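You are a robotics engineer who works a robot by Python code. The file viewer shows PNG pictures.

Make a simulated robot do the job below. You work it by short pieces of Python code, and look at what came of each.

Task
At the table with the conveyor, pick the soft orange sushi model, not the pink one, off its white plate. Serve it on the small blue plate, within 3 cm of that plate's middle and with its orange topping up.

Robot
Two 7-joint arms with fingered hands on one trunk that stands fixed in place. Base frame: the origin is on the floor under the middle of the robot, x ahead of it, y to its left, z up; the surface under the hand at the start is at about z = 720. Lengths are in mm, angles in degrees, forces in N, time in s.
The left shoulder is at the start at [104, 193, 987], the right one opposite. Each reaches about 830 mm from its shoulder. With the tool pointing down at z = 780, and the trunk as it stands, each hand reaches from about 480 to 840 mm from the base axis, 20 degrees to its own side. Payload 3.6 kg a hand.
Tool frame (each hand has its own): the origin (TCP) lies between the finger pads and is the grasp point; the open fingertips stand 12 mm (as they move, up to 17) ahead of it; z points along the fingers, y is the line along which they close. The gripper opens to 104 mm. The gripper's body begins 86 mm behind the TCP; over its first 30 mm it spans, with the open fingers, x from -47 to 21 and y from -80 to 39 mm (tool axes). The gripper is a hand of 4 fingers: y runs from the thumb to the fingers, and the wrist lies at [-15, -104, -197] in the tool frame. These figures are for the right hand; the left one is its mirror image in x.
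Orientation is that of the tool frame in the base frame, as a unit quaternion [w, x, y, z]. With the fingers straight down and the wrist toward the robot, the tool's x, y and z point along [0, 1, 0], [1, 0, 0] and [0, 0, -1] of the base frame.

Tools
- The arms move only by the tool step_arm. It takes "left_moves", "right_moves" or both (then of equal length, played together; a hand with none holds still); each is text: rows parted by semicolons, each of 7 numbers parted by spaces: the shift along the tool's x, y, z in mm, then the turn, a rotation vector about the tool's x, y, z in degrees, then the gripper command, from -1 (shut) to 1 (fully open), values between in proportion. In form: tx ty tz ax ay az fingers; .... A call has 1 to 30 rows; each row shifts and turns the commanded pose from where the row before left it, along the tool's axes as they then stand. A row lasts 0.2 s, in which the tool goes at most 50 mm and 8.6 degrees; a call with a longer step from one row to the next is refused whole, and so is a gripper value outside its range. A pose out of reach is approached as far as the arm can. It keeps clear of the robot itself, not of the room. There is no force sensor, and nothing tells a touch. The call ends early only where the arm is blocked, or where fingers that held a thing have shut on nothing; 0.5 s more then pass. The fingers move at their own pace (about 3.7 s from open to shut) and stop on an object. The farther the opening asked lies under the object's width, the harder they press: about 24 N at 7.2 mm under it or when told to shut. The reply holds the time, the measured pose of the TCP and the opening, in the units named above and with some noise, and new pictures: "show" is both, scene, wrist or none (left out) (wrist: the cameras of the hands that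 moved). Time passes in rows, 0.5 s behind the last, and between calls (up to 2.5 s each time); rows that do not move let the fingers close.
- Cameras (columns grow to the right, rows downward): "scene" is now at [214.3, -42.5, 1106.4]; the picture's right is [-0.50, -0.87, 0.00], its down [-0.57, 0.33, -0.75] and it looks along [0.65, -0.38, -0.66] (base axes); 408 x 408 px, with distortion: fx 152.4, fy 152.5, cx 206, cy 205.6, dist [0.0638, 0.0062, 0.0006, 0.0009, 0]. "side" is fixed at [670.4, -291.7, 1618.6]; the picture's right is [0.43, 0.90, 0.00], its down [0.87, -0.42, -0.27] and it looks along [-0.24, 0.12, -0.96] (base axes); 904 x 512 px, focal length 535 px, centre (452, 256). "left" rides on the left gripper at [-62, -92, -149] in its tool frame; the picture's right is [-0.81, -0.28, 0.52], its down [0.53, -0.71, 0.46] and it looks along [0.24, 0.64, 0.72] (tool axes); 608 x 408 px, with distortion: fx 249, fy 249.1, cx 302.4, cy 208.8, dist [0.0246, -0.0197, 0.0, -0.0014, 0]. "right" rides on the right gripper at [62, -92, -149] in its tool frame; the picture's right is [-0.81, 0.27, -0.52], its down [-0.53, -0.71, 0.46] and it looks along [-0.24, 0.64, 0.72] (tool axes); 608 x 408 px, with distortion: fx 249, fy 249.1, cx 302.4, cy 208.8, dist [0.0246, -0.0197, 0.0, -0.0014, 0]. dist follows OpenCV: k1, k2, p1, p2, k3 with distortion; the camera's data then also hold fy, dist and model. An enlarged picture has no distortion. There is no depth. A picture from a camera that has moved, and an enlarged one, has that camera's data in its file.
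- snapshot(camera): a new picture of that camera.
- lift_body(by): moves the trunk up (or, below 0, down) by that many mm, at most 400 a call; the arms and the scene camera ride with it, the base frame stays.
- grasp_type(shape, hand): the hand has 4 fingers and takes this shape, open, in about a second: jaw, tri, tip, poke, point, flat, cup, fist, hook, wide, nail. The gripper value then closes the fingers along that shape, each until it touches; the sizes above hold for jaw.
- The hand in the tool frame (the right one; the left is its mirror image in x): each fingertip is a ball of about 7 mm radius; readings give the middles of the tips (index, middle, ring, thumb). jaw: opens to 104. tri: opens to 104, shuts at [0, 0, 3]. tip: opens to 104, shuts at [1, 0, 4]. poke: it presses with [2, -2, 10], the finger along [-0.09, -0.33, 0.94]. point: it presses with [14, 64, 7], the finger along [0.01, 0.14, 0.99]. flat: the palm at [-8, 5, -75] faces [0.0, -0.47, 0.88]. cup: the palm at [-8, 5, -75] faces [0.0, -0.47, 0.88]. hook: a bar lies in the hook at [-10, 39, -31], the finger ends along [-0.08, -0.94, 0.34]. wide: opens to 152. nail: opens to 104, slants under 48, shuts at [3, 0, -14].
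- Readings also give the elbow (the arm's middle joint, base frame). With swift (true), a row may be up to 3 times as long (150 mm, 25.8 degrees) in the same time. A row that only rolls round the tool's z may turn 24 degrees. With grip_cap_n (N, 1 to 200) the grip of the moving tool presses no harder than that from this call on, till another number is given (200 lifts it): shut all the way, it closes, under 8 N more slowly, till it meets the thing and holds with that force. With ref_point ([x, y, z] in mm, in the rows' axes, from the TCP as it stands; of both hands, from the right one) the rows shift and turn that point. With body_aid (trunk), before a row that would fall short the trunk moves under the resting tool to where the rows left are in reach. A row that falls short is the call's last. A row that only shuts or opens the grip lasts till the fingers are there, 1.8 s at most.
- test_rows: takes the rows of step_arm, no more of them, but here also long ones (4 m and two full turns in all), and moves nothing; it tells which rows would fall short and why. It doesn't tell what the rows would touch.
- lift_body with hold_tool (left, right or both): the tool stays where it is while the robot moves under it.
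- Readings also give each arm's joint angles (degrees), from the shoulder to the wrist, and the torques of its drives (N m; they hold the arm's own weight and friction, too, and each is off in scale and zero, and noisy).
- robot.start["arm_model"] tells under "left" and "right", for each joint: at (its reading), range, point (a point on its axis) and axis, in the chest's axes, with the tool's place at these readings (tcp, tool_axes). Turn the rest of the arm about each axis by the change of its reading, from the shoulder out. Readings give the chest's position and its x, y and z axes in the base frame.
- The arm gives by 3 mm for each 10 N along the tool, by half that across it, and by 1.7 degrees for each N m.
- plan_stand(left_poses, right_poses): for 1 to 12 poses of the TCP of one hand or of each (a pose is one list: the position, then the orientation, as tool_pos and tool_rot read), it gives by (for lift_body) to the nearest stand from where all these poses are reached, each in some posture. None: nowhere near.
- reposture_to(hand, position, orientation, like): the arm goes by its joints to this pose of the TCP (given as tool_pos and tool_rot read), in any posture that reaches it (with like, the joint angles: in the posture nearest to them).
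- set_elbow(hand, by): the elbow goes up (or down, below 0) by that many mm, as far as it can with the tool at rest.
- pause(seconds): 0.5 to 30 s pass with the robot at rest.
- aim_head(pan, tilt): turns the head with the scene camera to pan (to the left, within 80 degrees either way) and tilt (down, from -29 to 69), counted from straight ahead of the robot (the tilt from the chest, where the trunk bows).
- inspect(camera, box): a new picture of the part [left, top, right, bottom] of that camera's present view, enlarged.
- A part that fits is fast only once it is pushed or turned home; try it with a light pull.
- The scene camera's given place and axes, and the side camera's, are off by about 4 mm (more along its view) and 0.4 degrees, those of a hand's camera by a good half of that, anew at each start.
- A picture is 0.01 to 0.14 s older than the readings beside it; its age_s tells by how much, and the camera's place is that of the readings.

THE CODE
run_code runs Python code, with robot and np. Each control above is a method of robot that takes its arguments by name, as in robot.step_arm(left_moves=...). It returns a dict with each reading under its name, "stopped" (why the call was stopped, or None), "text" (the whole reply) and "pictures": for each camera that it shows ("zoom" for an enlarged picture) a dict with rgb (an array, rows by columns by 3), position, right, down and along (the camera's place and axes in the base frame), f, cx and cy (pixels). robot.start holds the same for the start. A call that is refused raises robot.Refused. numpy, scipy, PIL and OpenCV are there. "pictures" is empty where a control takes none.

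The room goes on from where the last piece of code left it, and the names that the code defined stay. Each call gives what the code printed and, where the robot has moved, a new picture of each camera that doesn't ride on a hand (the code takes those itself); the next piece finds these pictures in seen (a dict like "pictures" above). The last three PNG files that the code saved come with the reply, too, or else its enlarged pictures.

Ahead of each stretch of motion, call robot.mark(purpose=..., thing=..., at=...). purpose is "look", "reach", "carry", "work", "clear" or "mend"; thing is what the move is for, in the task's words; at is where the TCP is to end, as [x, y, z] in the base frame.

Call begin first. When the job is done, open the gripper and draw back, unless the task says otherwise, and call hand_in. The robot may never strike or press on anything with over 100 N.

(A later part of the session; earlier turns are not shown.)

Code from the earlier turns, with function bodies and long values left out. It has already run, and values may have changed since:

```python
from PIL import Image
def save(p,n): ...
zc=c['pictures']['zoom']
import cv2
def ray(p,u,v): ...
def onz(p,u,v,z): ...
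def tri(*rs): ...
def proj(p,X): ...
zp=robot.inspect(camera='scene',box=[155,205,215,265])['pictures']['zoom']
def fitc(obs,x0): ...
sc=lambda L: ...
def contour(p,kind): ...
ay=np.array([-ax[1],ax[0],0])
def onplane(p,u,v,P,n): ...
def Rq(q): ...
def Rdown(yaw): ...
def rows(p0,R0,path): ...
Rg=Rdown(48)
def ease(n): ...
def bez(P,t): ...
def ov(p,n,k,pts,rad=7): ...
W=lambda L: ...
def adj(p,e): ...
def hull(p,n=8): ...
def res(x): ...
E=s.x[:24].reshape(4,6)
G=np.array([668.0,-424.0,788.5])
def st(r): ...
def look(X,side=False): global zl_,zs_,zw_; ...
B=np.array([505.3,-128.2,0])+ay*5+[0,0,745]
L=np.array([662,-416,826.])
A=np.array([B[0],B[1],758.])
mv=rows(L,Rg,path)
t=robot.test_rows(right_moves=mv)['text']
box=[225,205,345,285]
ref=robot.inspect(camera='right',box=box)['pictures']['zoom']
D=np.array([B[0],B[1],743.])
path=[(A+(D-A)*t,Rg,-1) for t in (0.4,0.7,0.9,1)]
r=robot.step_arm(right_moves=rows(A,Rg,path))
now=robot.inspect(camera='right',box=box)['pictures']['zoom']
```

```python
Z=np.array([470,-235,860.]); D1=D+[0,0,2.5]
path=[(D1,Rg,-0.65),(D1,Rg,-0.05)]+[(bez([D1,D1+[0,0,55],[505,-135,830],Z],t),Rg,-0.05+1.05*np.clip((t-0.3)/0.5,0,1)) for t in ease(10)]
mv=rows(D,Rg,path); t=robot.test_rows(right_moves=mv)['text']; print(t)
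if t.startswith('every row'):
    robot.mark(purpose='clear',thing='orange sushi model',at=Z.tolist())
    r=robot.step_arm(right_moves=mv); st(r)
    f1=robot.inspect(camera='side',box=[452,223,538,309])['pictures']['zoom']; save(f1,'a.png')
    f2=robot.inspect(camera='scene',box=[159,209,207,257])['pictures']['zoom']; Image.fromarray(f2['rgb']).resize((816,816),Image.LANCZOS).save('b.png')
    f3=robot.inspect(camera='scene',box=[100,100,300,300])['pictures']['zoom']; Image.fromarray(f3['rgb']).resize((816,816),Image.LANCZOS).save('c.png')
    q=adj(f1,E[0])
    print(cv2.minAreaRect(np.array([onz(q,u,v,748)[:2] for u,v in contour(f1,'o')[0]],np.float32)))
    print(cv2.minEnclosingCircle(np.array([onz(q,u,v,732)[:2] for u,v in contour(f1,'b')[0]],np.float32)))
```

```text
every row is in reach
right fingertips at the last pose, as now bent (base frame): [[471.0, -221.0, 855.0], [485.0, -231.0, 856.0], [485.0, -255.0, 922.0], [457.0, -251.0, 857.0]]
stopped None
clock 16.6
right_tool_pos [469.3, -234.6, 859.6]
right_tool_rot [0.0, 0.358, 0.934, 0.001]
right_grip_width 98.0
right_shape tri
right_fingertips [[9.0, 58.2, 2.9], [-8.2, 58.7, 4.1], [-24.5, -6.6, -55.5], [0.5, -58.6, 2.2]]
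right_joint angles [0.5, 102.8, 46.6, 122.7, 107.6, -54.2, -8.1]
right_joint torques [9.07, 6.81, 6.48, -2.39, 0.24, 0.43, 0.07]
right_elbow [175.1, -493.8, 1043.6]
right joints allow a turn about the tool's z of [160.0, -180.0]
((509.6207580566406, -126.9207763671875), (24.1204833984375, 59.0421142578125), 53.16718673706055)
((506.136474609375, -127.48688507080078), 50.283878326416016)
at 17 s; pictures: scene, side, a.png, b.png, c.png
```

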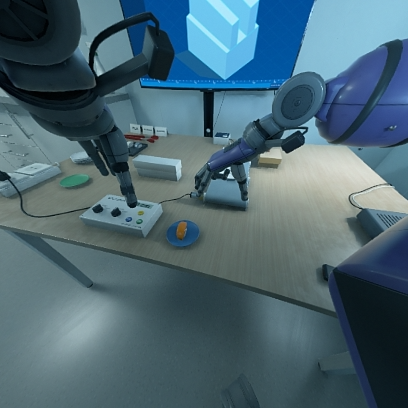

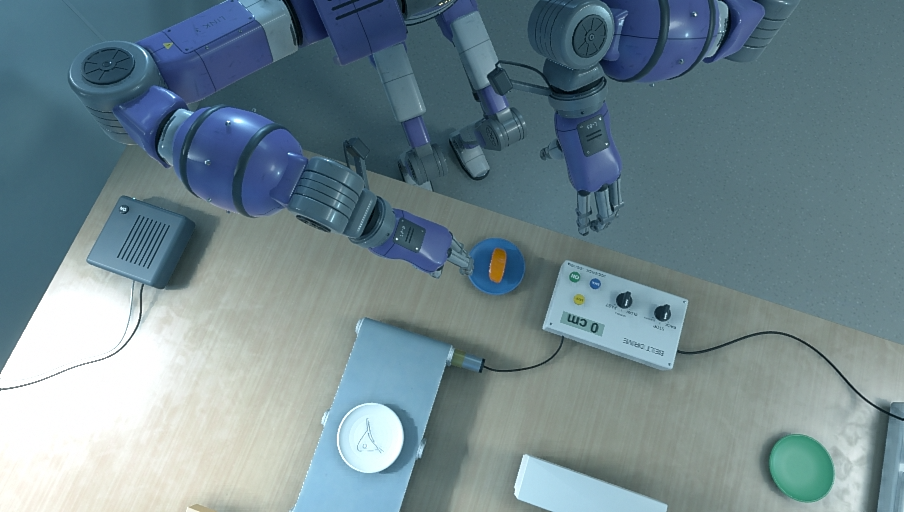

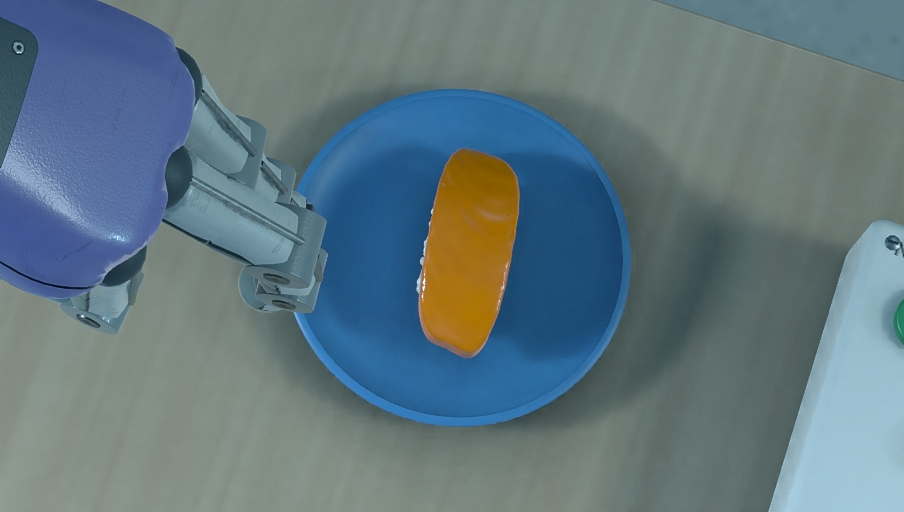

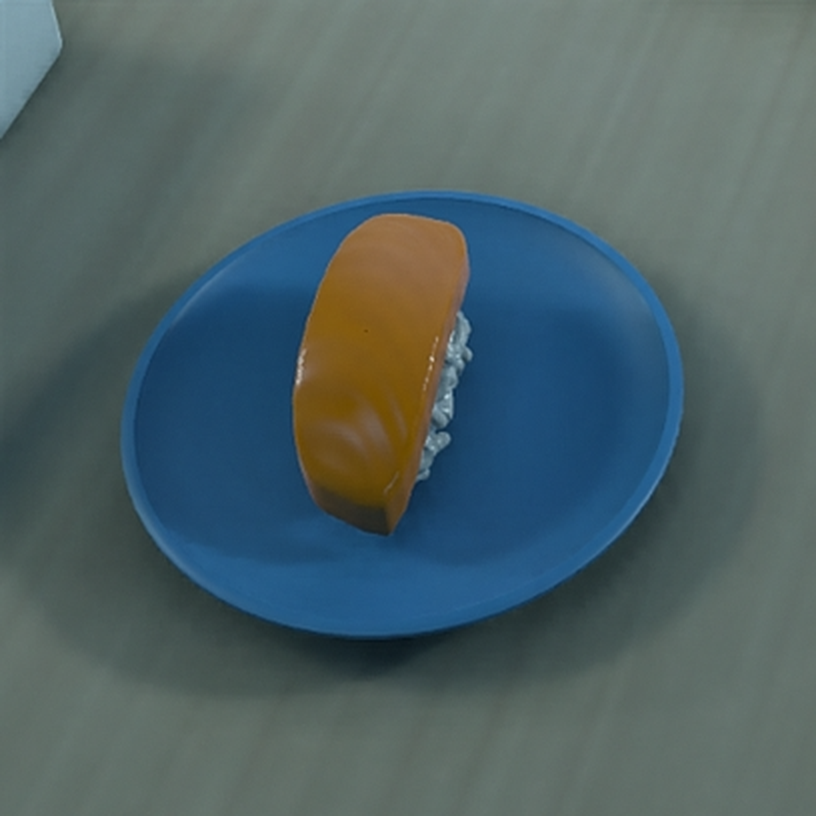

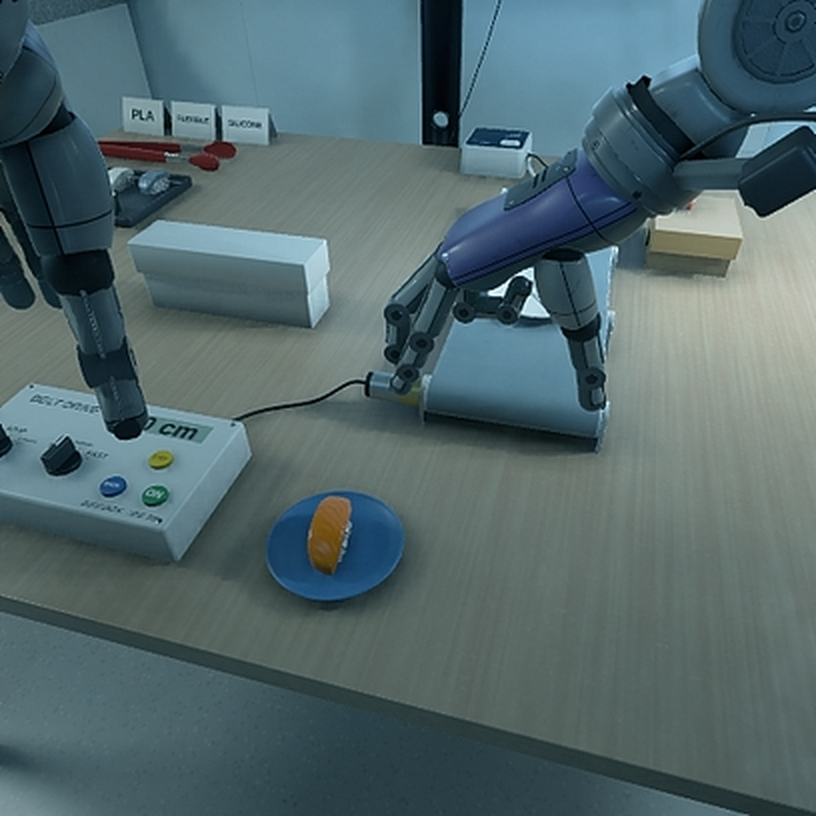

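Request:
hand_in()

```text
Handed in.
```

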